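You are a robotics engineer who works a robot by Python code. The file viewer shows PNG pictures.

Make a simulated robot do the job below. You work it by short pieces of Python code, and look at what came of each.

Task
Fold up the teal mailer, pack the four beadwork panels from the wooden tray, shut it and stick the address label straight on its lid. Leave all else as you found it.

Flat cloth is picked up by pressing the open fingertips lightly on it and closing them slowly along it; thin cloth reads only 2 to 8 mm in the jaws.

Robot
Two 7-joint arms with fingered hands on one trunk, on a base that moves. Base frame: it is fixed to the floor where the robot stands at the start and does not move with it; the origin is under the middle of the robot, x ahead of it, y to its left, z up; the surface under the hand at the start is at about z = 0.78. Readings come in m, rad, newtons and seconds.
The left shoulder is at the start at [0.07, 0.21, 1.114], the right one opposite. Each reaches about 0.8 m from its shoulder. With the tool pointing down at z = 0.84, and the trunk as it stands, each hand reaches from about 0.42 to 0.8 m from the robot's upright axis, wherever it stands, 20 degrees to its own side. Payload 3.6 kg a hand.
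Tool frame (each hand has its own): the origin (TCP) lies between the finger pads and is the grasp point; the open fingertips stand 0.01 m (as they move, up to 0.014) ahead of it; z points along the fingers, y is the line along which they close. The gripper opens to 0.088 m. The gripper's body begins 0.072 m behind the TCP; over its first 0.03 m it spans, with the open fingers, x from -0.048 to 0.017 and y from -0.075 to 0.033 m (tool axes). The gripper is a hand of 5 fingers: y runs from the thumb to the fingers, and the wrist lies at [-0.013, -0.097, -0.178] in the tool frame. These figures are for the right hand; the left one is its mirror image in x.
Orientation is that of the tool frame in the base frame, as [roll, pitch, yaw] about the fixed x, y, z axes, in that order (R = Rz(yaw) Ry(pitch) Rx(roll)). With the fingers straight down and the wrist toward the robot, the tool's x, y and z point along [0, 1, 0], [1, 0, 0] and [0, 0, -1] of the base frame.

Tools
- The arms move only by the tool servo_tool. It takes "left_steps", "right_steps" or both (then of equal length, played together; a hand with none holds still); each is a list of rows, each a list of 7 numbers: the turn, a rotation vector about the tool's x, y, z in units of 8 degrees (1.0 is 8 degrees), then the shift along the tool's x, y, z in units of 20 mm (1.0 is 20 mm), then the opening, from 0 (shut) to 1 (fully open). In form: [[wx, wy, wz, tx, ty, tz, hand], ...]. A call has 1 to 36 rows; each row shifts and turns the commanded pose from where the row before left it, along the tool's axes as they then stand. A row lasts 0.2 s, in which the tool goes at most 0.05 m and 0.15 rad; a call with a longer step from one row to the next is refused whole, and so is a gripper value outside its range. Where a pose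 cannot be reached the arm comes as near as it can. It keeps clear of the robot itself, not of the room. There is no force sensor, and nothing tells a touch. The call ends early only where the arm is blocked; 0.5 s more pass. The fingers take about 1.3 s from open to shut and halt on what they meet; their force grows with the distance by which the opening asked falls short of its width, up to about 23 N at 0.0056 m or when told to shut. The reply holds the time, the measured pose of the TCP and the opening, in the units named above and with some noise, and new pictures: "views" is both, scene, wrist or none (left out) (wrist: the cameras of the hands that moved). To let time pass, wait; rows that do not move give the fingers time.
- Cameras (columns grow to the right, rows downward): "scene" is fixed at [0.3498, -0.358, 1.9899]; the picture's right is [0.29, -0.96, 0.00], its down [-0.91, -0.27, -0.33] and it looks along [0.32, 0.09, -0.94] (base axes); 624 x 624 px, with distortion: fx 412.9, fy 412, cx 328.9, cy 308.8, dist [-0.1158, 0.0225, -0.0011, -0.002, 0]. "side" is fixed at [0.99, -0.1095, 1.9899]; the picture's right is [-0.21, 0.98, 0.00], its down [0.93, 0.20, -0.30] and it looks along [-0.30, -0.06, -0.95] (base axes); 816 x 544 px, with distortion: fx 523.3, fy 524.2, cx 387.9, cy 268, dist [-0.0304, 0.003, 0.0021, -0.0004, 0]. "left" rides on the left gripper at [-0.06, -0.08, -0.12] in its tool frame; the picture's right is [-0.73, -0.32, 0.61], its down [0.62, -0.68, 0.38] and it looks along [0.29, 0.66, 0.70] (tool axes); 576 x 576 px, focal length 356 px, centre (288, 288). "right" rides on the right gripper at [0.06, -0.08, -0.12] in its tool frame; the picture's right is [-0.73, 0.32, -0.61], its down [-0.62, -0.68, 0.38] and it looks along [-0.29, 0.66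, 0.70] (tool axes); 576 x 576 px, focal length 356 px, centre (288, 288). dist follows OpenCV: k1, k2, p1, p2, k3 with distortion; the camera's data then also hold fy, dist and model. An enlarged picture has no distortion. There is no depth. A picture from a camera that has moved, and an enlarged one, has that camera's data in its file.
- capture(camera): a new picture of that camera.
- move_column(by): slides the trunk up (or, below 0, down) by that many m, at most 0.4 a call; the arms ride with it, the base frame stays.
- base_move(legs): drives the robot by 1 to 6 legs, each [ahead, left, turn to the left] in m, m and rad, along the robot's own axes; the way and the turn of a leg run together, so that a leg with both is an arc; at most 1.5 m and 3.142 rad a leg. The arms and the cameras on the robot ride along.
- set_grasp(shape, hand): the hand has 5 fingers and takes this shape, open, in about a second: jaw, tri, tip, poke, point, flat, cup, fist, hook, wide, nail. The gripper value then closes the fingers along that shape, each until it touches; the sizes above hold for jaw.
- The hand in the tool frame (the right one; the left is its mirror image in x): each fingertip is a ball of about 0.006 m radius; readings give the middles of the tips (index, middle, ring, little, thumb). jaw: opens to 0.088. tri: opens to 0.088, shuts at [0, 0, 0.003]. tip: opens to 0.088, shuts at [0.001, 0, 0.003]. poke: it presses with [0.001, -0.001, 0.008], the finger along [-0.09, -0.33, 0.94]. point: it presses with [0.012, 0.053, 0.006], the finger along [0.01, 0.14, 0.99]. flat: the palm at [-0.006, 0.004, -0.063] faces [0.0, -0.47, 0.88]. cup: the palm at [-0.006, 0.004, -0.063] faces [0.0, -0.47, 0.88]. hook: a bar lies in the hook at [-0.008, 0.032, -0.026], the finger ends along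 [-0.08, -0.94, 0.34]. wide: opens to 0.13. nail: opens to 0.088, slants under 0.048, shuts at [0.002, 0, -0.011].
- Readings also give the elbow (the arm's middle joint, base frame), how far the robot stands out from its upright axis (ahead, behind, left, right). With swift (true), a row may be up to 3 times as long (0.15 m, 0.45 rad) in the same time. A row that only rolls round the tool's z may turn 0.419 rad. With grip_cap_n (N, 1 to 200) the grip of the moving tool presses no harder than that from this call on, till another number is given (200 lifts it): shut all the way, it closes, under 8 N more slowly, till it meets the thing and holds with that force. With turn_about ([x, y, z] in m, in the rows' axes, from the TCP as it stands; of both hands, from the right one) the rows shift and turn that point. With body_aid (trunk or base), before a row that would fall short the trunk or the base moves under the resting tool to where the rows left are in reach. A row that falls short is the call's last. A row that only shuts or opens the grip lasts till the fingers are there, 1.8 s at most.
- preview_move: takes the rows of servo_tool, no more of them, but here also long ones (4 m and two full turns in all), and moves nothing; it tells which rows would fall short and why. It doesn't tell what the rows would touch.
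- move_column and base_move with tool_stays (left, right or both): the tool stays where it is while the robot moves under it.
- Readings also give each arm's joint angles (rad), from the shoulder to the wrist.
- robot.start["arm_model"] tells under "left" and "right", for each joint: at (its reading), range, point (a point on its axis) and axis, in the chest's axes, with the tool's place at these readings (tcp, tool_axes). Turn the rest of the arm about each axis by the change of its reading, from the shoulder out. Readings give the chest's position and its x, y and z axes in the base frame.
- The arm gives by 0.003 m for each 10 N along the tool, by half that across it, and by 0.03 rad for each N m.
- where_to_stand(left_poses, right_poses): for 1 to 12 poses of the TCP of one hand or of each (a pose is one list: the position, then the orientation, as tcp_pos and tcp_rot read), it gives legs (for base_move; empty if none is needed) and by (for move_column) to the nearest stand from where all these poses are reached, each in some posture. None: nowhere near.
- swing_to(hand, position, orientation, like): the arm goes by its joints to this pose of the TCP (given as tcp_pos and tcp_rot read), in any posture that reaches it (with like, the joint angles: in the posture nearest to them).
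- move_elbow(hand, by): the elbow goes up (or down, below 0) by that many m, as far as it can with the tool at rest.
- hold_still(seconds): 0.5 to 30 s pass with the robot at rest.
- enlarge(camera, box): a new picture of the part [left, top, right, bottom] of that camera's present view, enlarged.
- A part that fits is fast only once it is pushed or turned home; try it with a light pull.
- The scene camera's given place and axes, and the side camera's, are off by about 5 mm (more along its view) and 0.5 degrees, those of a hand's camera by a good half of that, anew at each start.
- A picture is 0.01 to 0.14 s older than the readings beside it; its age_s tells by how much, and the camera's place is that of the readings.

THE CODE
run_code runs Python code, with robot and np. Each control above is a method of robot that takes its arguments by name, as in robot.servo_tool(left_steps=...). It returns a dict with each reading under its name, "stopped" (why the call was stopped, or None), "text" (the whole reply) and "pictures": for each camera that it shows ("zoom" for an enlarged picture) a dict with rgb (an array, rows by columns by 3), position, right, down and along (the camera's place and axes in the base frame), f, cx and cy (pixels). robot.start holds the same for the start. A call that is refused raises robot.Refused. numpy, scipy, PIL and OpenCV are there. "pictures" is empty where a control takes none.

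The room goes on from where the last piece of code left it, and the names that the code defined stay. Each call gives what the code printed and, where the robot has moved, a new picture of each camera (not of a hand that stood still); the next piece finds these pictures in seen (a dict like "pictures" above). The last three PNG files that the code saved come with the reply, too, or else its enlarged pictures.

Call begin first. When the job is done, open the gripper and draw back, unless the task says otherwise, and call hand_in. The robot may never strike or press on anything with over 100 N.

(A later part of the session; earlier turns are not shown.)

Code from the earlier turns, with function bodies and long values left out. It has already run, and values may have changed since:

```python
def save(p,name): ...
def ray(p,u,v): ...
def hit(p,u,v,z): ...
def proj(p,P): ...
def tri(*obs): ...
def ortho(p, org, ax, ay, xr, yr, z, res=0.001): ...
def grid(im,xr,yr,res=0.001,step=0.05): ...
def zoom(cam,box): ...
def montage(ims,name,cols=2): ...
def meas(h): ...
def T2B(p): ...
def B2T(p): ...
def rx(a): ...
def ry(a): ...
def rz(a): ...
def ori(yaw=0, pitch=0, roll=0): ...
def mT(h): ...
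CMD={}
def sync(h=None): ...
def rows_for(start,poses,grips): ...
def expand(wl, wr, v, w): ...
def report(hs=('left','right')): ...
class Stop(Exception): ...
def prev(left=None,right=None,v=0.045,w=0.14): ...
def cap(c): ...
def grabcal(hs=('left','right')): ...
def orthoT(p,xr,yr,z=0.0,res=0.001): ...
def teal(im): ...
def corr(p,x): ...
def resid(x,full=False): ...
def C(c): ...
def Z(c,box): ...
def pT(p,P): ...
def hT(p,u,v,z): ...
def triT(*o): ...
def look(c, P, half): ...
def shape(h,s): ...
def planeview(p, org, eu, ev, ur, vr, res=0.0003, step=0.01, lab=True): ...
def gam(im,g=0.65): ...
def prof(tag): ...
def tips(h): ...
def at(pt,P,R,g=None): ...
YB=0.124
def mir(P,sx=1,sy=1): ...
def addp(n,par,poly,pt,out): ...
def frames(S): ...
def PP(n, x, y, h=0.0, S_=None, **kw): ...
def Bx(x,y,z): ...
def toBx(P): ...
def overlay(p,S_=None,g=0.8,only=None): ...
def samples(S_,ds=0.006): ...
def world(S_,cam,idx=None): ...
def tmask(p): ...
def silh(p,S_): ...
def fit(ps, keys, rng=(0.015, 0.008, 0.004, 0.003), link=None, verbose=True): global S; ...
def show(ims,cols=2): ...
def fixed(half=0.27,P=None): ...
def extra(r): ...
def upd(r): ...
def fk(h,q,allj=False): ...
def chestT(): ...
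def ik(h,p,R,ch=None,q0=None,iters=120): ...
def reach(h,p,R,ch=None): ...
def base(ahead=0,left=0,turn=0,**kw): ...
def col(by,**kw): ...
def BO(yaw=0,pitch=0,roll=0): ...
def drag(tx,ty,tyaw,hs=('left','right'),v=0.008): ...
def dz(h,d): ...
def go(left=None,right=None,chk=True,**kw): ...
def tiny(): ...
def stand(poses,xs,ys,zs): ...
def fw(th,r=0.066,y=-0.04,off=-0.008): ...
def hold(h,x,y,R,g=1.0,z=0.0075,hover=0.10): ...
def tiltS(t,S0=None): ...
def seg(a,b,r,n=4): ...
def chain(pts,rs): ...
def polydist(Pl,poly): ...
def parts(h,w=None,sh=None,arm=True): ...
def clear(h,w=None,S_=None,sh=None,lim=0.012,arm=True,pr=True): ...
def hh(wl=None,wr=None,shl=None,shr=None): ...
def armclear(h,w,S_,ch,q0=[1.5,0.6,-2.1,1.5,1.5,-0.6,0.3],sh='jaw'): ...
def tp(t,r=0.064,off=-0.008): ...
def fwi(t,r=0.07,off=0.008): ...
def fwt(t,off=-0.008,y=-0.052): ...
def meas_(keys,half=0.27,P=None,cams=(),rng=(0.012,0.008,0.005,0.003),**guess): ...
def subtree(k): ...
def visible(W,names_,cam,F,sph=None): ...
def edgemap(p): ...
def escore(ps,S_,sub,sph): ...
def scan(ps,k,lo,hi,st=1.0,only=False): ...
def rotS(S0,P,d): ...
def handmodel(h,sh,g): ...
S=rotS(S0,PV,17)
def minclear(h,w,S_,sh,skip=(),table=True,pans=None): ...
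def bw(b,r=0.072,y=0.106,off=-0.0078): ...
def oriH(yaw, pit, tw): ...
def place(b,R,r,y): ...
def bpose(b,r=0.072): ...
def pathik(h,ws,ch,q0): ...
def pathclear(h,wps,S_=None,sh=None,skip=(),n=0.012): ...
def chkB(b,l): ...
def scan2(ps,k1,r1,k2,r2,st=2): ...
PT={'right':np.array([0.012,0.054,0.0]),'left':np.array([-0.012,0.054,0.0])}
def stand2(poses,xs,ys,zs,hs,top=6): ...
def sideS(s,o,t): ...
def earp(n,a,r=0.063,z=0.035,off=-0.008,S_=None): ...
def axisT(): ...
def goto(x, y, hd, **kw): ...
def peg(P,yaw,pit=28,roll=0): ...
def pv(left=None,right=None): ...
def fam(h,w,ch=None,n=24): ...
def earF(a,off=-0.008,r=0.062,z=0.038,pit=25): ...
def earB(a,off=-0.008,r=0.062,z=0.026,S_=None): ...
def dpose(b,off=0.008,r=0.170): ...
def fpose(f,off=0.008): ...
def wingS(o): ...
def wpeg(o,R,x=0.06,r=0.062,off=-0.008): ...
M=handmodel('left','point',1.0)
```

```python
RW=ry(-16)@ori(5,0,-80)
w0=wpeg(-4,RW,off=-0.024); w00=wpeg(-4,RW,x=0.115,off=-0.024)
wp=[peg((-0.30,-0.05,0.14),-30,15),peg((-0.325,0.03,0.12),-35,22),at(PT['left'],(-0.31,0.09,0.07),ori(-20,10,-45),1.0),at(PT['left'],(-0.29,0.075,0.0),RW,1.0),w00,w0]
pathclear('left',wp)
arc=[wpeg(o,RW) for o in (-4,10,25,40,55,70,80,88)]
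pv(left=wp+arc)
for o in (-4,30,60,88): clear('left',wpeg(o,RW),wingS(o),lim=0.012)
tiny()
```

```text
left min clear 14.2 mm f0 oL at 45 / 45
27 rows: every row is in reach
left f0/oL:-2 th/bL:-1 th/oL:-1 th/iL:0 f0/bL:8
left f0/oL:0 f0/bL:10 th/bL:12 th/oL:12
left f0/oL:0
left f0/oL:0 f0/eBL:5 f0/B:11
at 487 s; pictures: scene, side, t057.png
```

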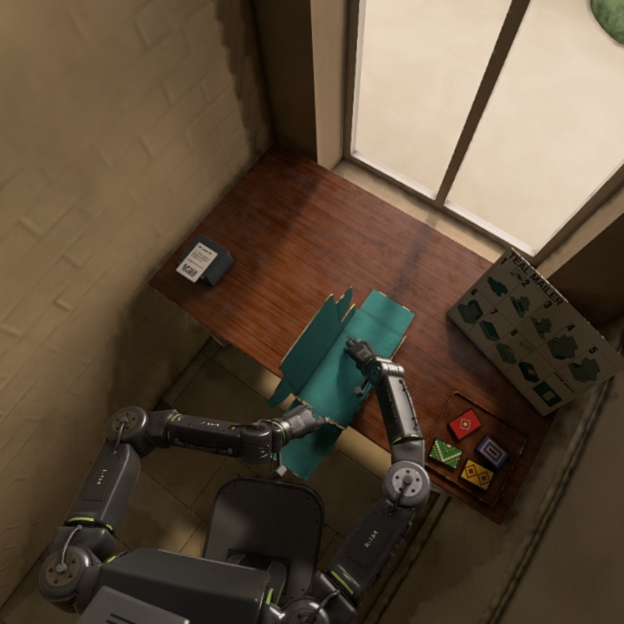

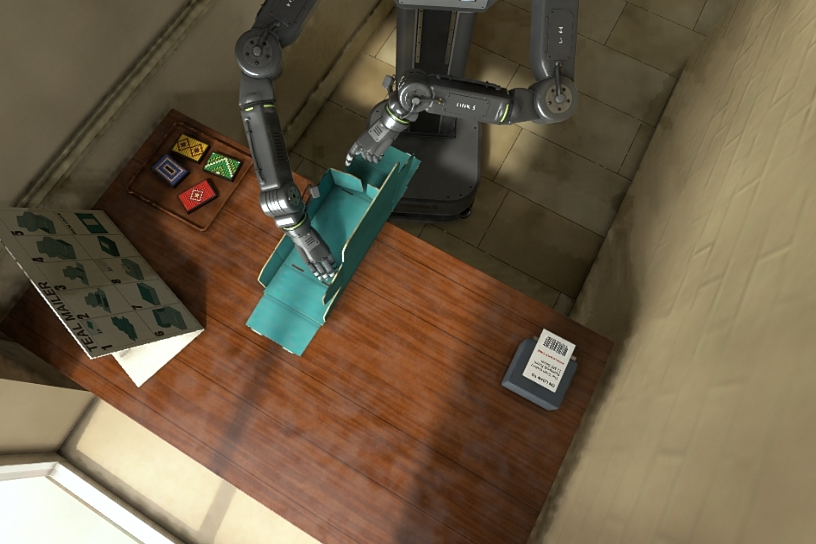

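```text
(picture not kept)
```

```python
go(left=wp[:-1],v=0.025); sync('left'); go(left=[w00,w0],v=0.012)
go(left=arc[:5],v=0.008)
ps=fixed(0.22,Bx(0.0,0.12,0.05))+[C('left')]; S.update(oL=55); scan(ps,'oL',40,65); scan(ps,'iL',-10,15)
show([overlay(p) for p in ps])
```

```text
left p [-0.328   0.0477 -0.0516] err mm [ 0.1 -0.   1.4] deg [-0.2 -0.1  0.1] w 0.0 q [ 0.76  0.3  -2.07  0.79  0.86  1.13  1.5 ]
left p [-0.3287 -0.0064 -0.0534] err mm [-0.6  0.9 -0.4] deg [-0.1 -0.   0.3] w 0.0 q [ 0.73  0.26 -2.02  0.87  0.88  1.02  1.4 ]
left p [-0.3096 -0.0083  0.0203] err mm [ 0.4 -1.  -1.2] deg [-0.1  0.2 -0.2] w 0.0802 q [ 0.89  0.41 -2.    1.26  0.96  0.83  1.3 ]
oL=48.0(0.18/0.14) iL=0.0(0.22/0.17)
at 498 s; pictures: scene, left, side, v058.png
```

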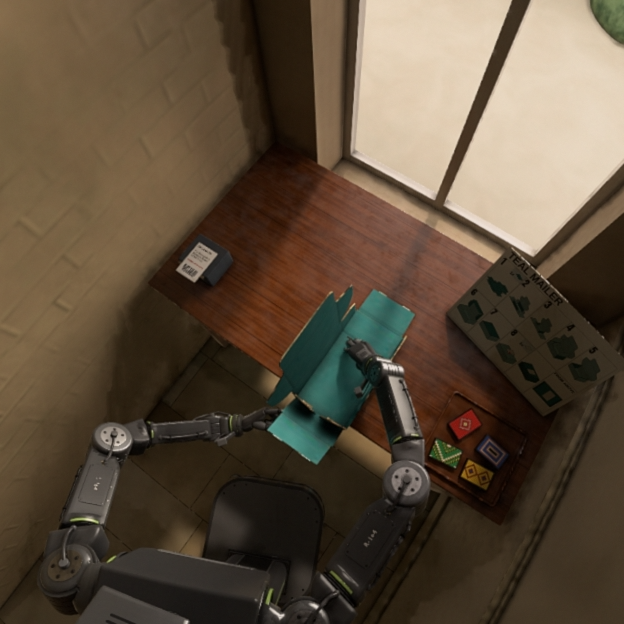

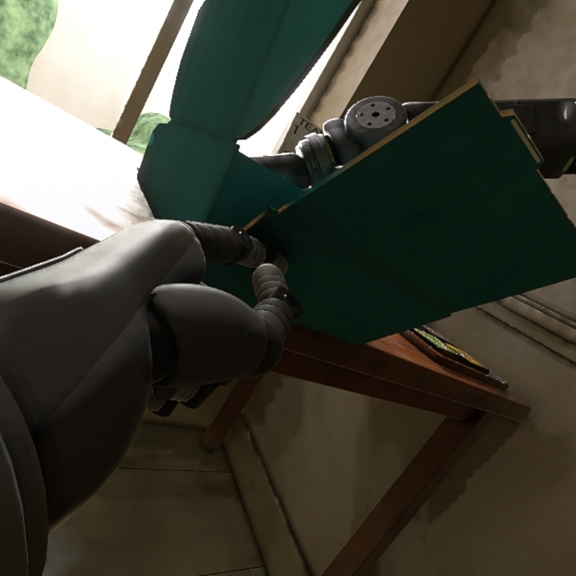

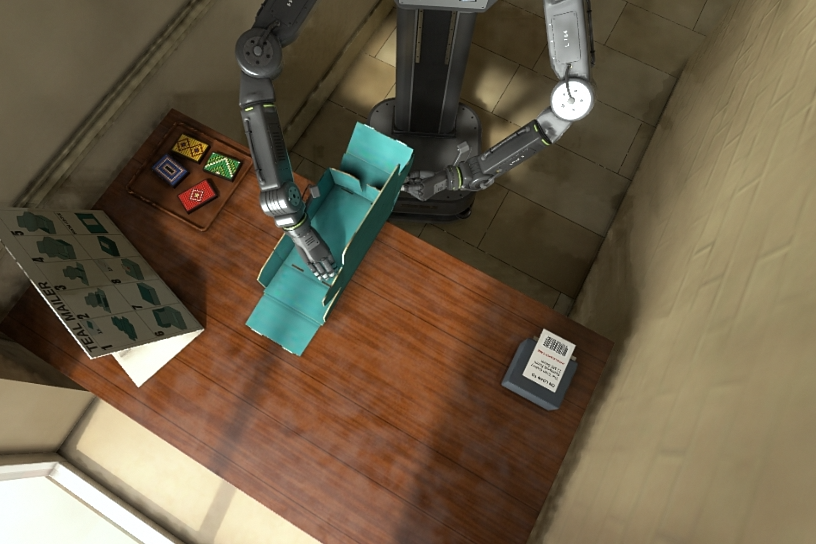

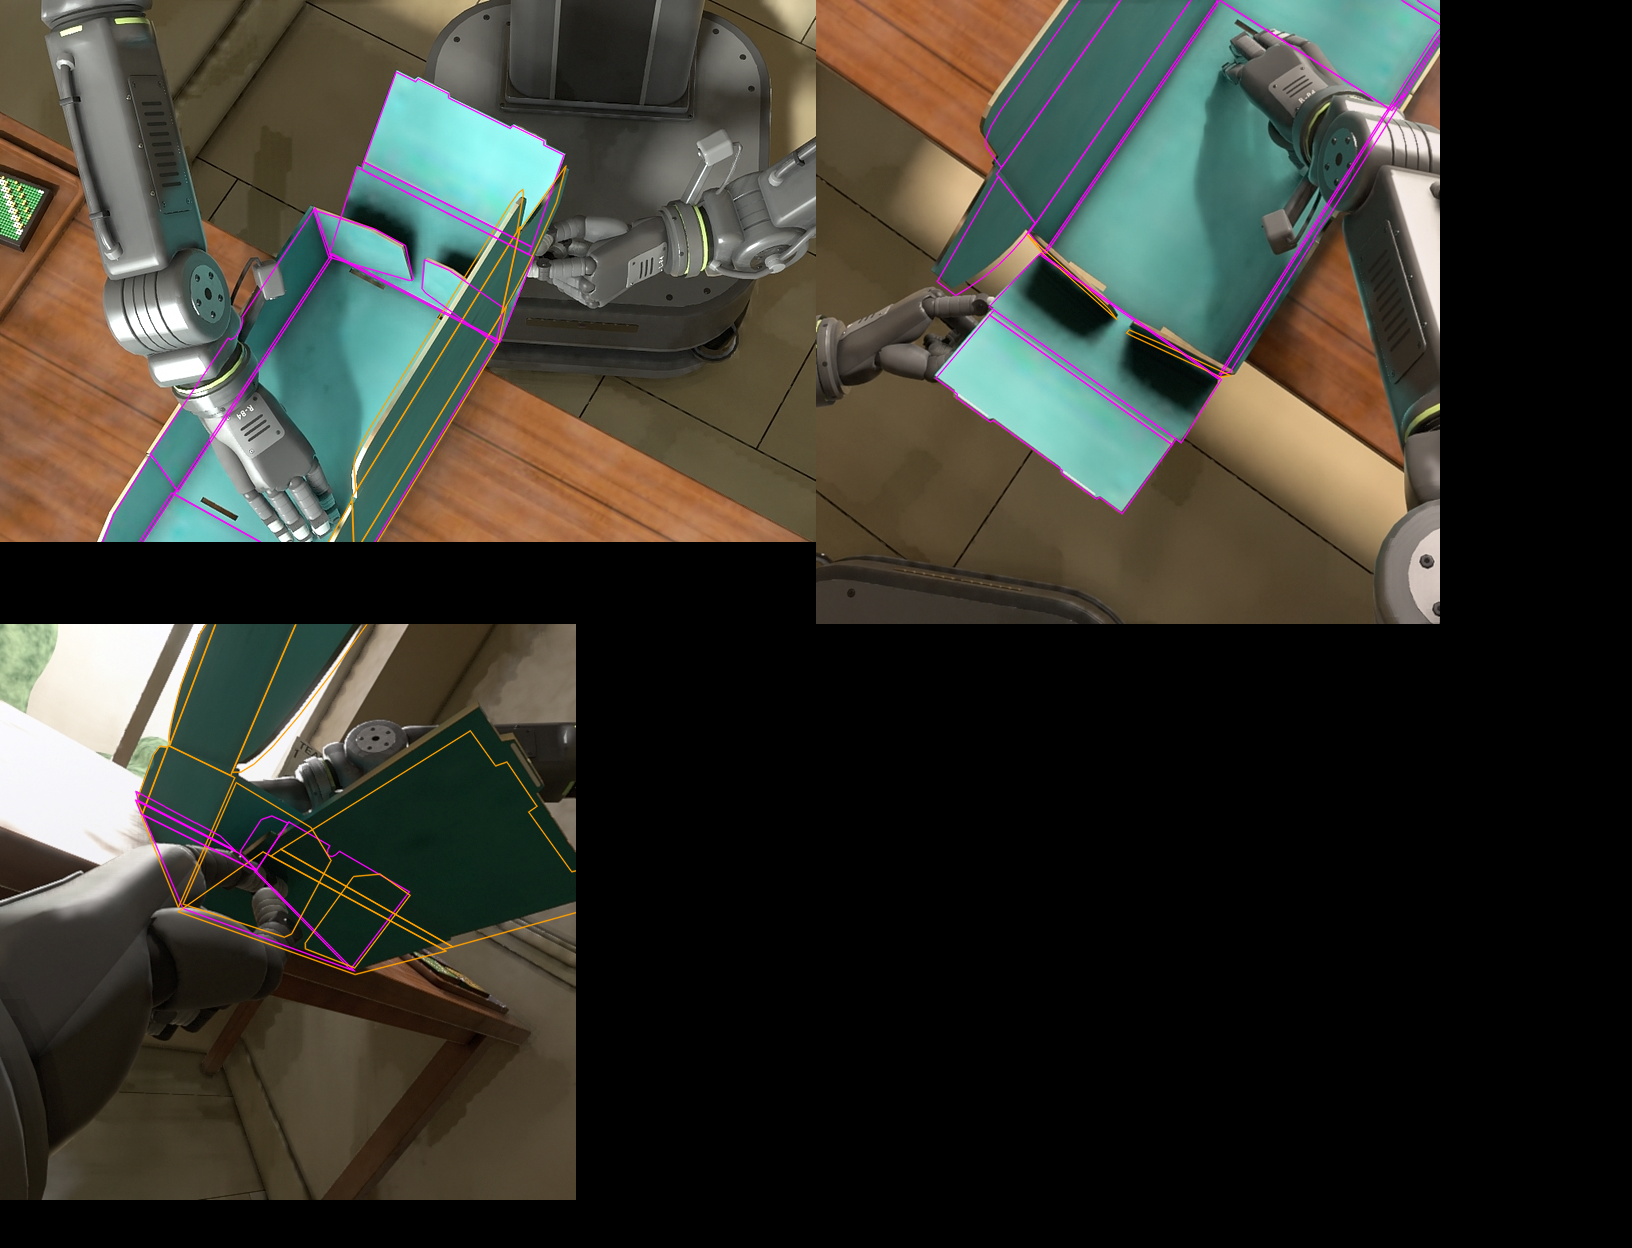

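```python
go(left=[wpeg(o,RW) for o in (65,75,84,90)],v=0.006)
ps=fixed(0.22,Bx(0.0,0.10,0.06))+[C('left')]; S.update(oL=88,eFL=89,eBL=89); scan(ps,'oL',75,95); scan(ps,'iL',-10,15); scan([ps[0]],'F',78,93);scan(ps[1:],'B',78,92)
show([overlay(p) for p in ps])
```

```text
left p [-0.2773 -0.0069  0.0368] err mm [-1.4  0.5 -0.5] deg [-0.   0.1 -0.2] w 0.0802 q [ 0.94  0.36 -1.98  1.2   0.95  0.8   1.38]
oL=86.0(0.27/0.20) iL=-3.0(0.30/0.15) F=86.0(0.31/0.24) B=84.0(0.22/0.15)
at 500 s; pictures: scene, left, side, v059.png
```

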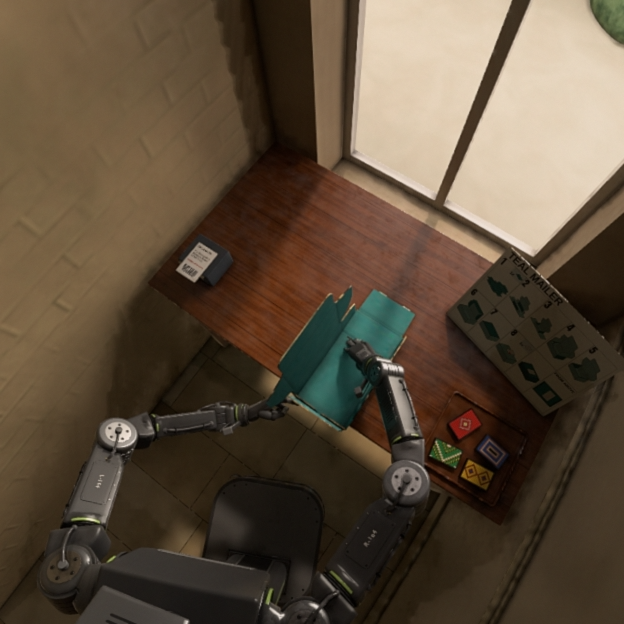

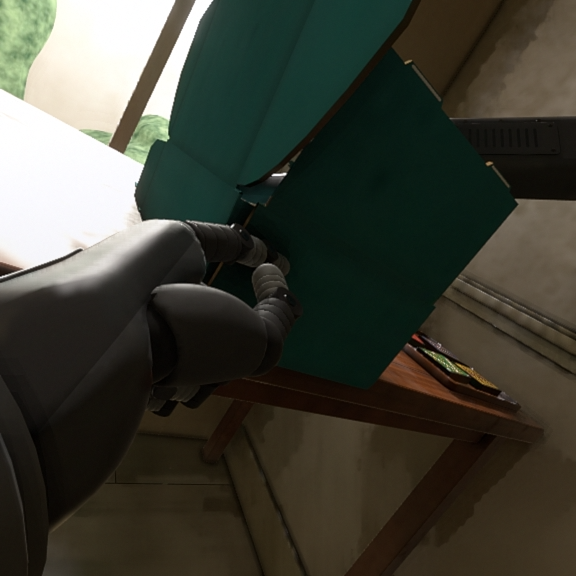

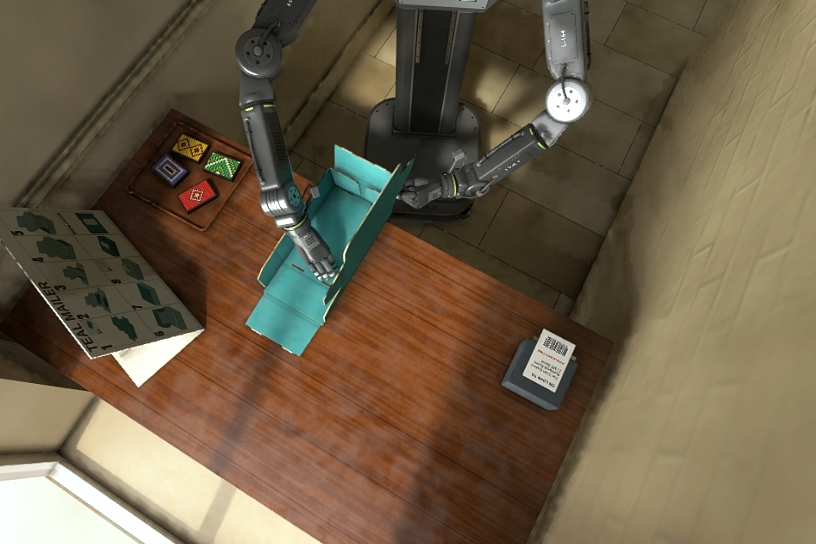

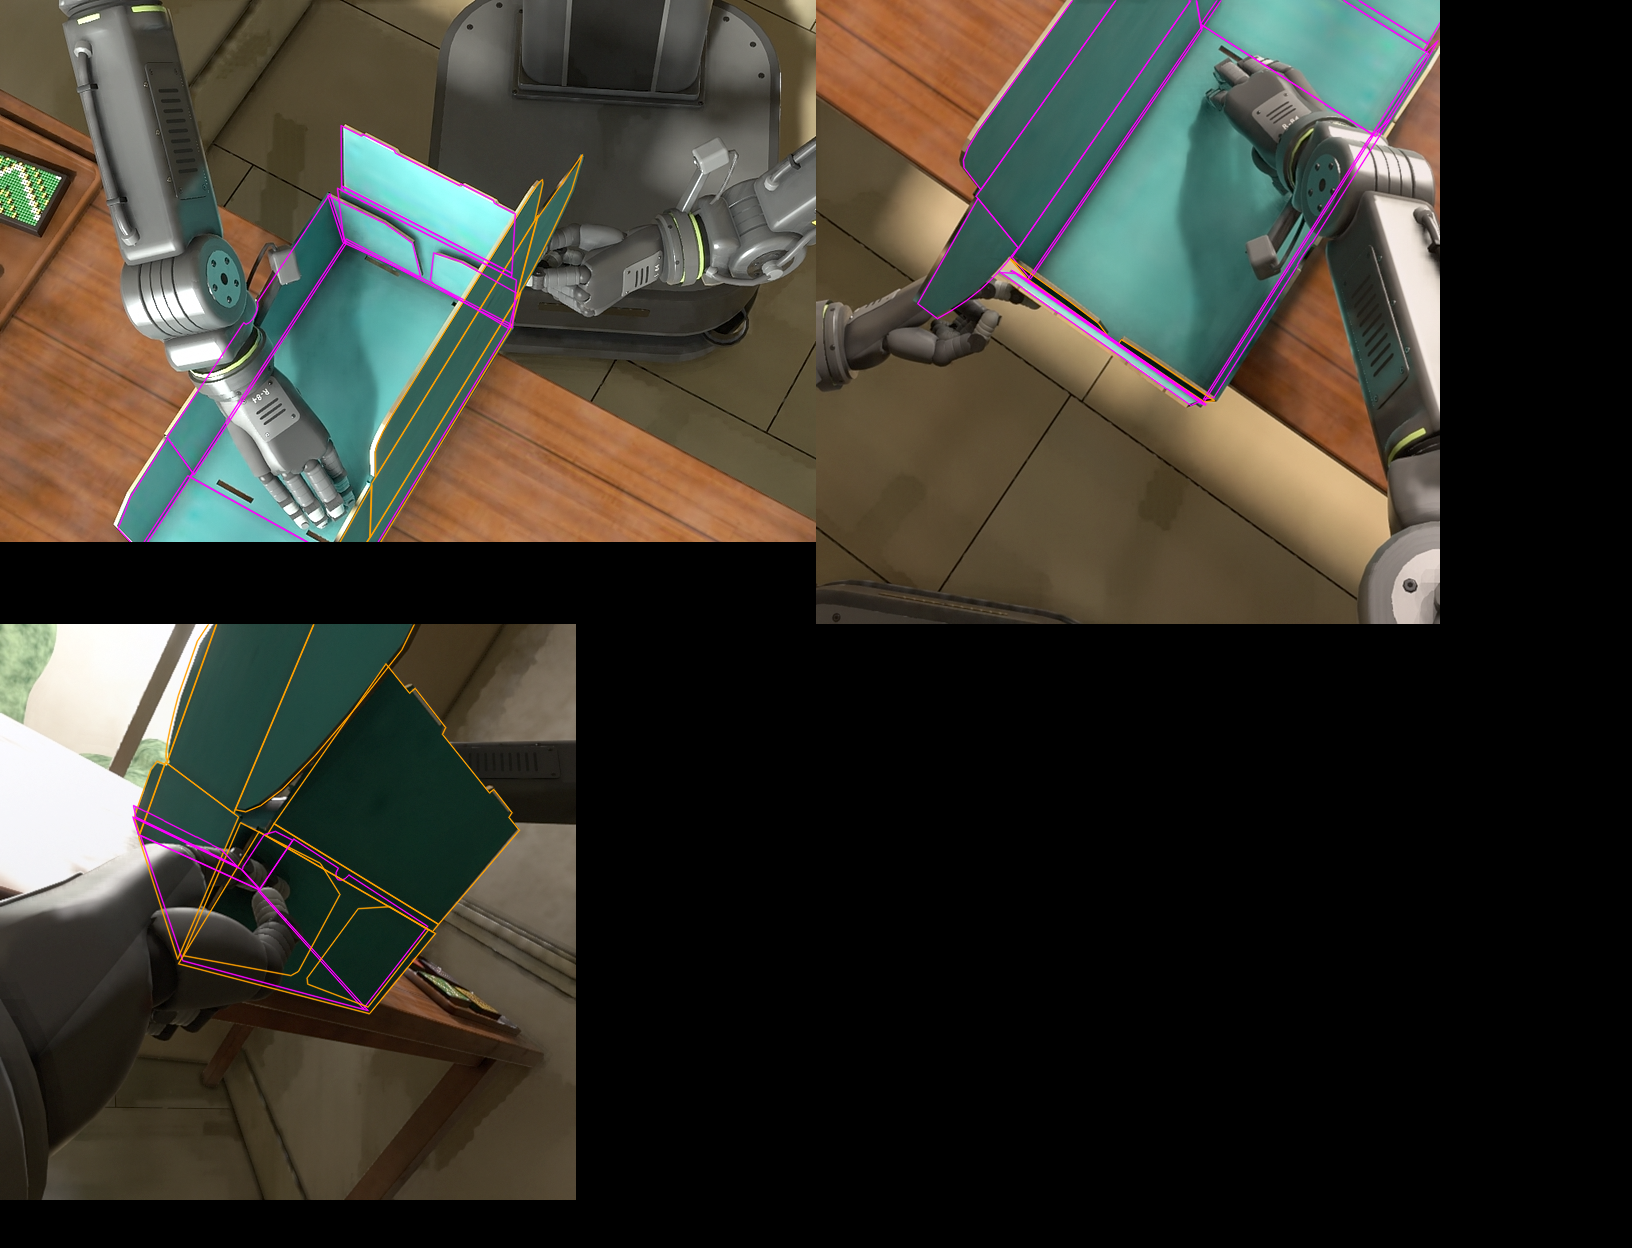

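```python
go(left=[wpeg(94,RW)],v=0.004)
go(left=[wpeg(o,RW) for o in (80,65,50,40)]+[wpeg(36,RW,off=-0.012),wpeg(36,RW,x=0.13,off=-0.014)],v=0.01)
ps=fixed(0.22,Bx(0.0,0.10,0.06))+[C('left')]; S.update(oL=55,iL=0,eFL=85,eBL=85); scan(ps,'oL',35,75); scan(ps,'iL',-10,15); scan([ps[0]],'F',78,93);scan(ps[1:],'B',78,92)
show([overlay(p) for p in ps])
```

```text
left p [-0.2727 -0.0071  0.0366] err mm [-1.1  0.2 -1.1] deg [-0.1 -0.1 -0.3] w 0.0 q [ 0.95  0.35 -1.98  1.17  0.95  0.81  1.39]
left p [-0.3283  0.0633  0.0004] err mm [-2.   0.6  0. ] deg [-0.   0.2 -0.2] w 0.0 q [ 0.89  0.48 -2.05  1.12  0.86  1.    1.45]
oL=54.0(0.21/0.14) iL=-2.0(0.28/0.19) F=87.0(0.30/0.24) B=84.0(0.23/0.15)
at 505 s; pictures: scene, left, side, v060.png
```

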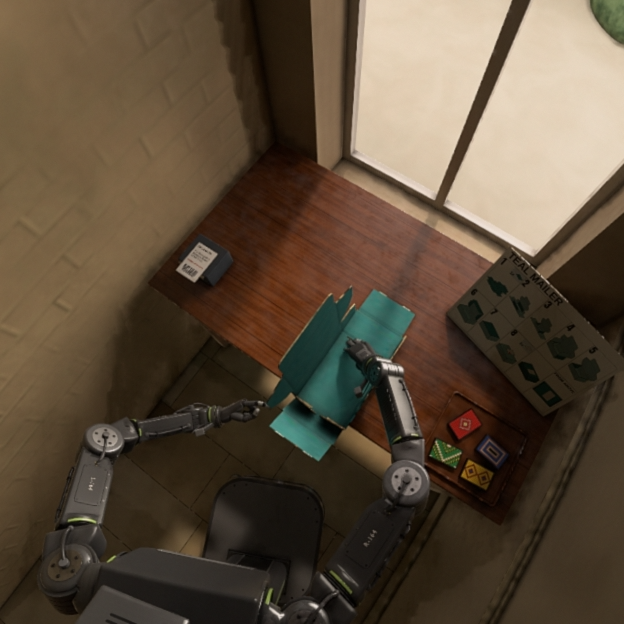

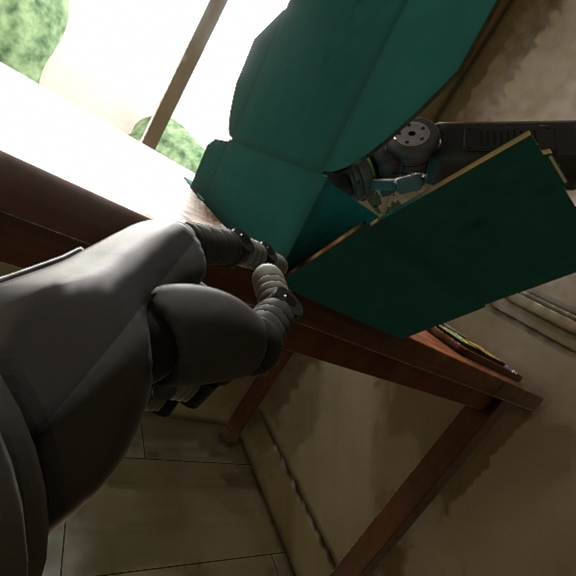

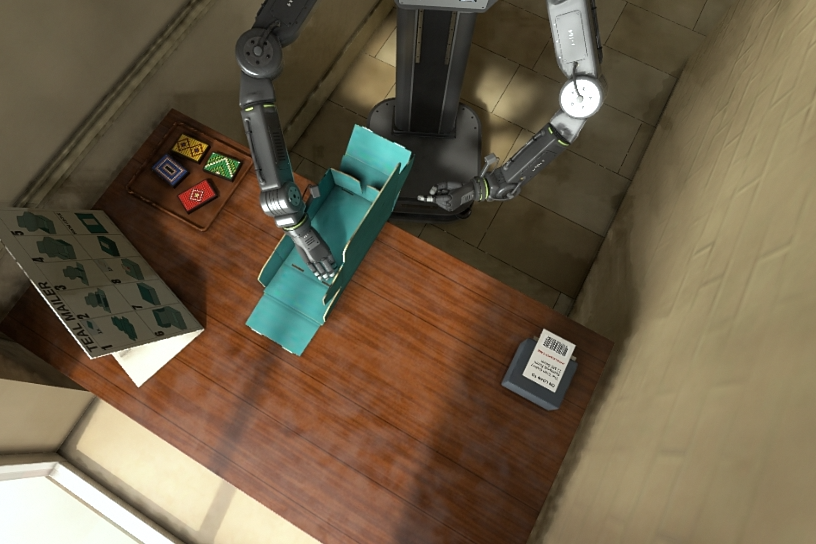

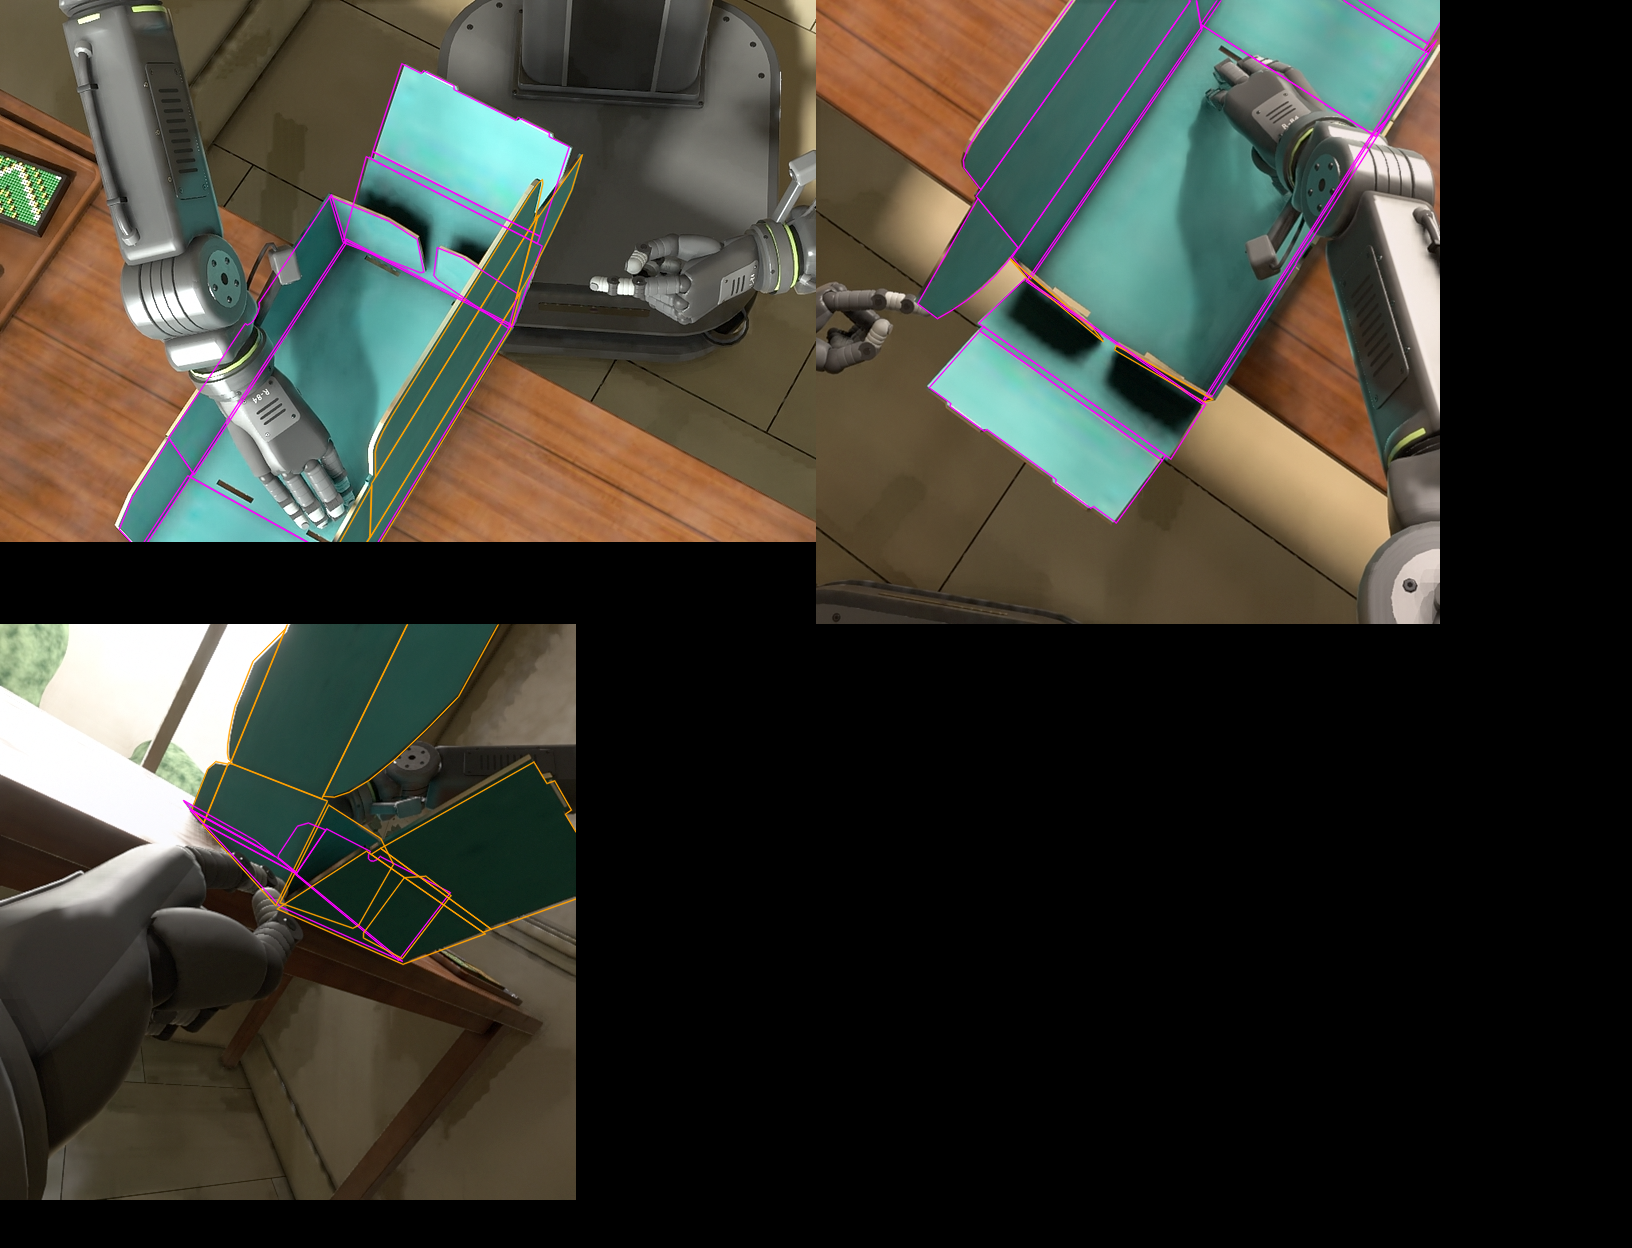

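```python
S.update(iL=0,oL=53,F=86.5,B=84)
def jawpose(Pf,Pt,yaw=-8):
    # index tip centre at Pf, thumb tip centre at Pt (both given in the T x-z plane, y from Pf)
    d=np.array([Pf[0]-Pt[0],Pf[2]-Pt[2]]); dx=d[0]/np.cos(np.radians(yaw)); L=np.hypot(dx,d[1]); pit=np.degrees(np.arctan2(d[1],dx)); g=float(np.clip((L-0.0126)/0.087,0,1))
    R=ori(yaw,pit); tip=np.array([0,0.0063+0.0435*g,0.003+0.004*np.sin(np.pi*g)])
    return (np.array(Pf)-R@tip,R,g),pit
def rollS(t,o=89,s='L'): return {**S,'o'+s:o,'b'+s:t/2,'i'+s:t/2,'eF'+s:90,'eB'+s:90}
def roll(t,o=89,s='L',x=-0.008,yaw=-8,off=-0.0075,rf=None,zt=None):
    sg=1 if s=='L' else -1
    rf=rf or np.interp(t,[0,45,90,135,180],[0.06,0.06,0.055,0.05,0.047]); zt=zt or np.interp(t,[0,45,90,135,180],[0.055,0.055,0.055,0.05,0.04])
    S_=rollS(t,o,s); Pf=PP('i'+s,x,sg*(0.2135+rf),off,S_=S_); Pt=PP('o'+s,x,sg*(YB+zt),off,S_=S_)
    return jawpose(Pf,Pt,yaw)
for t in (45,60,75,90,105,120,135,150,165,178):
    w,pit=roll(t); r=reach('left',w[0],w[1]); print(t,np.round(w[0],3),'pit %.0f g %.2f m %.2f e %.3f'%(pit,w[2],r[2],r[1]),end=' '); clear('left',w,rollS(t),sh='jaw',lim=0.008,arm=False)
for t in (45,75,90): hh(roll(t)[0],None,'jaw'); clear('right',None,rollS(t),lim=0.03,arm=False)
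```

```text
45 [-0.208 -0.069  0.099] pit 61 g 0.94 m 0.50 e 0.000 left f1/iL:0 f0/iL:1 f2/iL:1 th/oL:1 th/eFL:7
60 [-0.203 -0.068  0.094] pit 51 g 0.90 m 0.17 e 0.000 left f1/iL:0 f0/iL:1 th/oL:1 f2/iL:2 th/eFL:8
75 [-0.199 -0.068  0.088] pit 41 g 0.84 m 0.38 e 0.000 left f1/iL:1 f0/iL:2 th/oL:2 f2/iL:4
90 [-0.197 -0.068  0.082] pit 31 g 0.76 m 0.42 e 0.000 left f0/iL:2 f1/iL:2 th/oL:2 f2/iL:5
105 [-0.197 -0.068  0.075] pit 23 g 0.69 m 0.40 e 0.000 left th/oL:1 f0/iL:2 f1/iL:3 f2/iL:6 th/eBL:8
120 [-0.199 -0.068  0.068] pit 14 g 0.60 m 0.35 e 0.000 left th/oL:1 f0/iL:2 f1/iL:3 f2/iL:6 th/eBL:8 th/eFL:8
135 [-0.201 -0.069  0.061] pit 6 g 0.49 m 0.32 e 0.000 left th/oL:0 f0/iL:2 f1/iL:3 th/eFL:6 f2/iL:7 th/eBL:8
150 [-0.205 -0.07   0.055] pit -0 g 0.38 m 0.32 e 0.000 left th/oL:0 f0/iL:1 f1/iL:3 th/eFL:5 f2/iL:6 th/bL:7 th/eBL:8
165 [-0.21  -0.07   0.049] pit -6 g 0.25 m 0.34 e 0.000 left th/oL:-1 f0/iL:0 f1/iL:2 th/eFL:4 f2/iL:5 th/bL:5
178 [-0.215 -0.071  0.044] pit -10 g 0.13 m 0.30 e 0.000 left th/oL:-1 f0/iL:0 f1/iL:2 th/bL:2 f0/eFL:4 f2/iL:4 th/eFL:4 f1/eBL:8 f1/eFL:8 th/iL:8
hands [(50, 'f0', 'cam'), (57, 'f1', 'cam'), (69, 'f2', 'cam')]
right f0/base:0 f1/base:0 th/base:1 f0/table:3 f1/table:3 f2/base:3 th/table:4 f2/oR:14 f3/base:14 f3/oR:15 cam/iL:17 palm/F:22 wrist/F:23 th/F:24
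hands [(42, 'f0', 'cam'), (51, 'f1', 'cam'), (62, 'f2', 'cam')]
right f0/base:0 f1/base:0 th/base:1 f0/table:3 f1/table:3 f2/base:3 th/table:4 cam/iL:7 f2/oR:14 f3/base:14 f3/oR:15 palm/F:22 wrist/F:23 th/F:24
hands [(42, 'f0', 'cam'), (51, 'f1', 'cam'), (62, 'f2', 'cam')]
right f0/base:0 f1/base:0 th/base:1 f0/table:3 f1/table:3 f2/base:3 th/table:4 f2/oR:14 f3/base:14 f3/oR:15 palm/F:22 wrist/F:23 th/F:24 f1/oR:26
at 505 s; pictures: none, as the robot has not moved
```

```python
def roll(t,o=89,s='L',x=-0.008,yaw=-8,off=-0.0075,rf=None,zt=None):
    sg=1 if s=='L' else -1
    rf=rf or np.interp(t,[0,45,90,135,180],[0.06,0.06,0.055,0.05,0.047]); zt=zt or np.interp(t,[0,45,90,135,150,165,180],[0.055,0.055,0.055,0.05,0.046,0.039,0.036])
    S_=rollS(t,o,s); Pf=PP('i'+s,x,sg*(0.2135+rf),off,S_=S_); Pt=PP('o'+s,x,sg*(YB+zt),off,S_=S_)
    return jawpose(Pf,Pt,yaw)
IJ=np.array([0,0.05,0.003])
def jf(P,yaw,pit,g=1.0): return at(IJ,P,ori(yaw,pit),g)
yc=S['y']-0.008
a0=jf((-0.35,0.10,0.08),-55,55); a1=jf((-0.35,0.0,0.095),-42,60); a2=jf((-0.342,yc,0.10),-32,62); a3=jf((-0.322,yc,0.112),-28,62)
b=[jf((-0.29,yc,0.13),-22,62),jf((-0.255,yc,0.142),-16,62),jf((-0.22,yc,0.145),-11,61),roll(45)[0]]
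pre=[(CMD['left'][0]+[-0.02,0.06,0.03],),a0]
pathclear('left',pre); pathclear('left',pre+[a1,a2],sh='jaw')
for w in (a1,a2,a3): clear('left',w,sh='jaw',lim=0.02,arm=False)
pv(left=pre+[a1,a2,a3]+b+[roll(t)[0] for t in (75,105,135,178)])
for t in (55,65): clear('right',None,rollS(t),lim=0.012,arm=False)
tiny()
```

```text
left min clear 56.8 mm f0 oL at 1 / 22
left min clear 20.2 mm f3 iL at 38 / 38
left 
left 
left f3/iL:-1 f2/iL:0 f1/iL:4 f0/iL:10
32 rows: left hand would fall short: row 28, 29, 30, 31, 32 (row 28: the arm would meet the robot's body; short by 0.004 m and 0.105 rad; another posture of the arm reaches the last pose; with body_aid the robot looks for a place from whic
right f0/base:0 f1/base:0 th/base:1 f0/table:3 f1/table:3 f2/base:3 th/table:4 cam/iL:5
right cam/iL:0 f0/base:0 f1/base:0 th/base:1 f0/table:3 f1/table:3 f2/base:3 th/table:4
at 505 s; pictures: scene, side, t061.png
```

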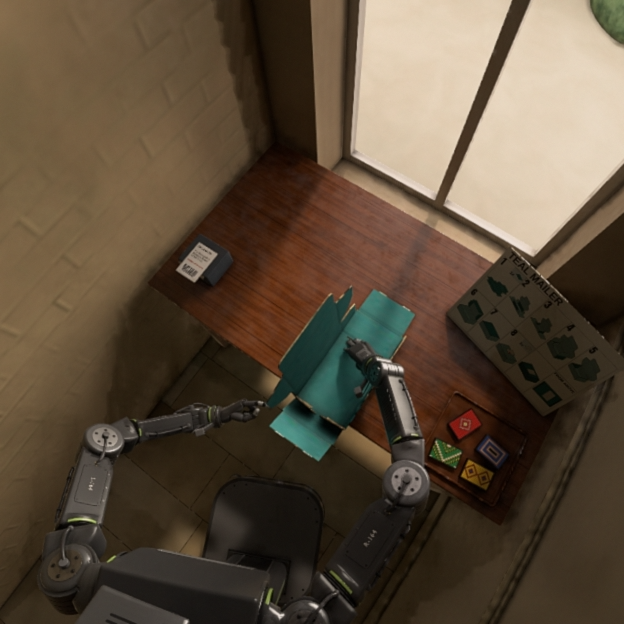

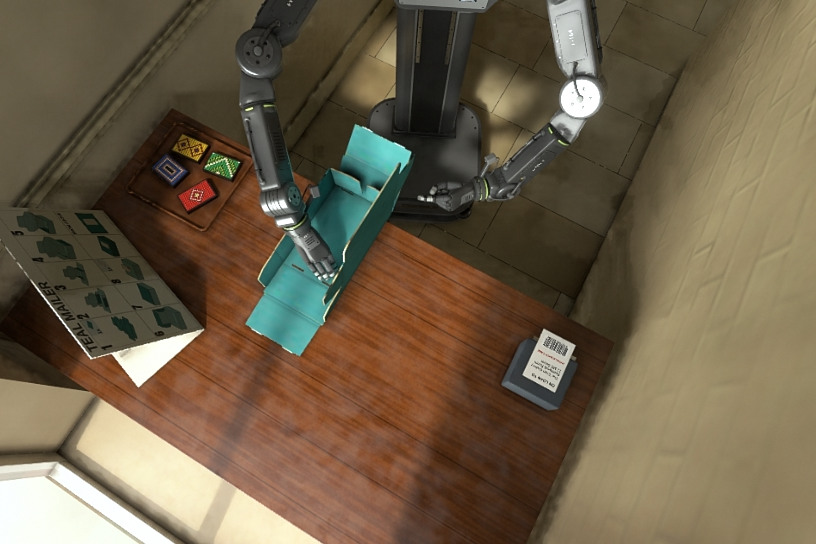

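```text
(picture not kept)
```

```python
whold=(Bx(-0.004,-0.074,0.012),ori(78,-1.3),1.0)
for t in (55,65,75): clear('right',whold,rollS(t),lim=0.025,arm=False)
if pv(right=[dz('right',0.018),(whold[0]+[0,0,0.012],whold[1]),(whold[0]+[0,0,-0.007],)]):
    go(right=[dz('right',0.008)],v=0.003,quiet=True); go(right=[dz('right',0.010),(whold[0]+[0,0,0.012],whold[1])],v=0.008,w=0.05); sync('right')
    go(right=[(whold[0]+[0,0,0.012],whold[1]),(whold[0]+[0,0,-0.008],)],v=0.005)
go(left=pre,v=0.025); shape('left','jaw'); robot.hold_still(seconds=0.8)
ps=meas_(['x','y','yaw'],0.3,Bx(0.0,0,0.04))
for yw in (-8,-16,-22):
    b=[jf((-0.29,yc,0.13),-26,62),jf((-0.255,yc,0.142),-22,62),jf((-0.22,yc,0.145),min(yw,-15),61),roll(45,yaw=yw)[0]]
    pv(left=[a1,a2,a3]+b+[roll(t,yaw=yw)[0] for t in (75,105,135,178)])
show([overlay(p) for p in ps])
```

```text
right f0/base:-1 f1/base:-1 f0/table:2 f1/table:2 f2/base:2 th/base:2 f2/table:5 th/table:5 f2/oR:12 f3/base:13 f3/oR:13 th/F:21 f1/oR:24 wrist/F:25
right f0/base:-1 f1/base:-1 f0/table:2 f1/table:2 f2/base:2 th/base:2 f2/table:5 th/table:5 f2/oR:12 f3/base:13 f3/oR:13 th/F:21 cam/iL:24 f1/oR:24
right f0/base:-1 f1/base:-1 f0/table:2 f1/table:2 f2/base:2 th/base:2 f2/table:5 th/table:5 f2/oR:12 f3/base:13 f3/oR:13 th/F:21 f1/oR:24 wrist/F:25
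4 rows: every row is in reach
right p [-0.0226 -0.0686  0.0254] err mm [-1.3  0.2  1.4] deg [-0.3  0.1 -0.4] w 0.0851 q [ 1.23  0.56 -1.66  0.74  2.15 -0.77 -1.06]
right p [-0.0211 -0.0672  0.01  ] err mm [0.2 1.6 6. ] deg [ 1.5 -0.7  0.1] w 0.0833 q [ 1.17  0.52 -1.59  0.63  2.19 -0.79 -1.19]
left p [-0.3685  0.1258  0.0404] err mm [-0.7  0.2 -0.4] deg [0.3 0.1 0.1] w 0.0 q [ 1.    0.82 -1.96  1.48  0.52  0.93  0.4 ]
left jaw 0.0821 [[-0.0047, 0.0498, 0.0017], [0.0097, 0.046, 0.004], [0.0236, 0.0426, 0.0022], [0.0363, 0.0384, -0.0121], [-0.0019, -0.0465, 0.002]]
{'x': -0.0951, 'y': -0.0636, 'yaw': 90.0} n 518 med mm 0.88
20 rows: left hand would fall short: row 16, 17, 18, 19, 20 (row 16: the arm would meet the robot's body; short by 0.004 m and 0.105 rad; another posture of the arm reaches the last pose; with body_aid the robot looks for a place from whic
20 rows: left hand would fall short: row 15, 16, 17, 18, 19, 20 (row 15: joint 5 at its end (1 is at the shoulder); short by 0.004 m and 0.087 rad; another posture of the arm reaches the last pose; with body_aid the robot looks for a place
19 rows: left hand would fall short: row 15, 16, 17, 18, 19 (row 15: joint 5 at its end (1 is at the shoulder); short by 0.003 m and 0.07 rad; another posture of the arm reaches the last pose; with body_aid the robot looks for a place from
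at 516 s; pictures: scene, right, left, side, v062.png
```

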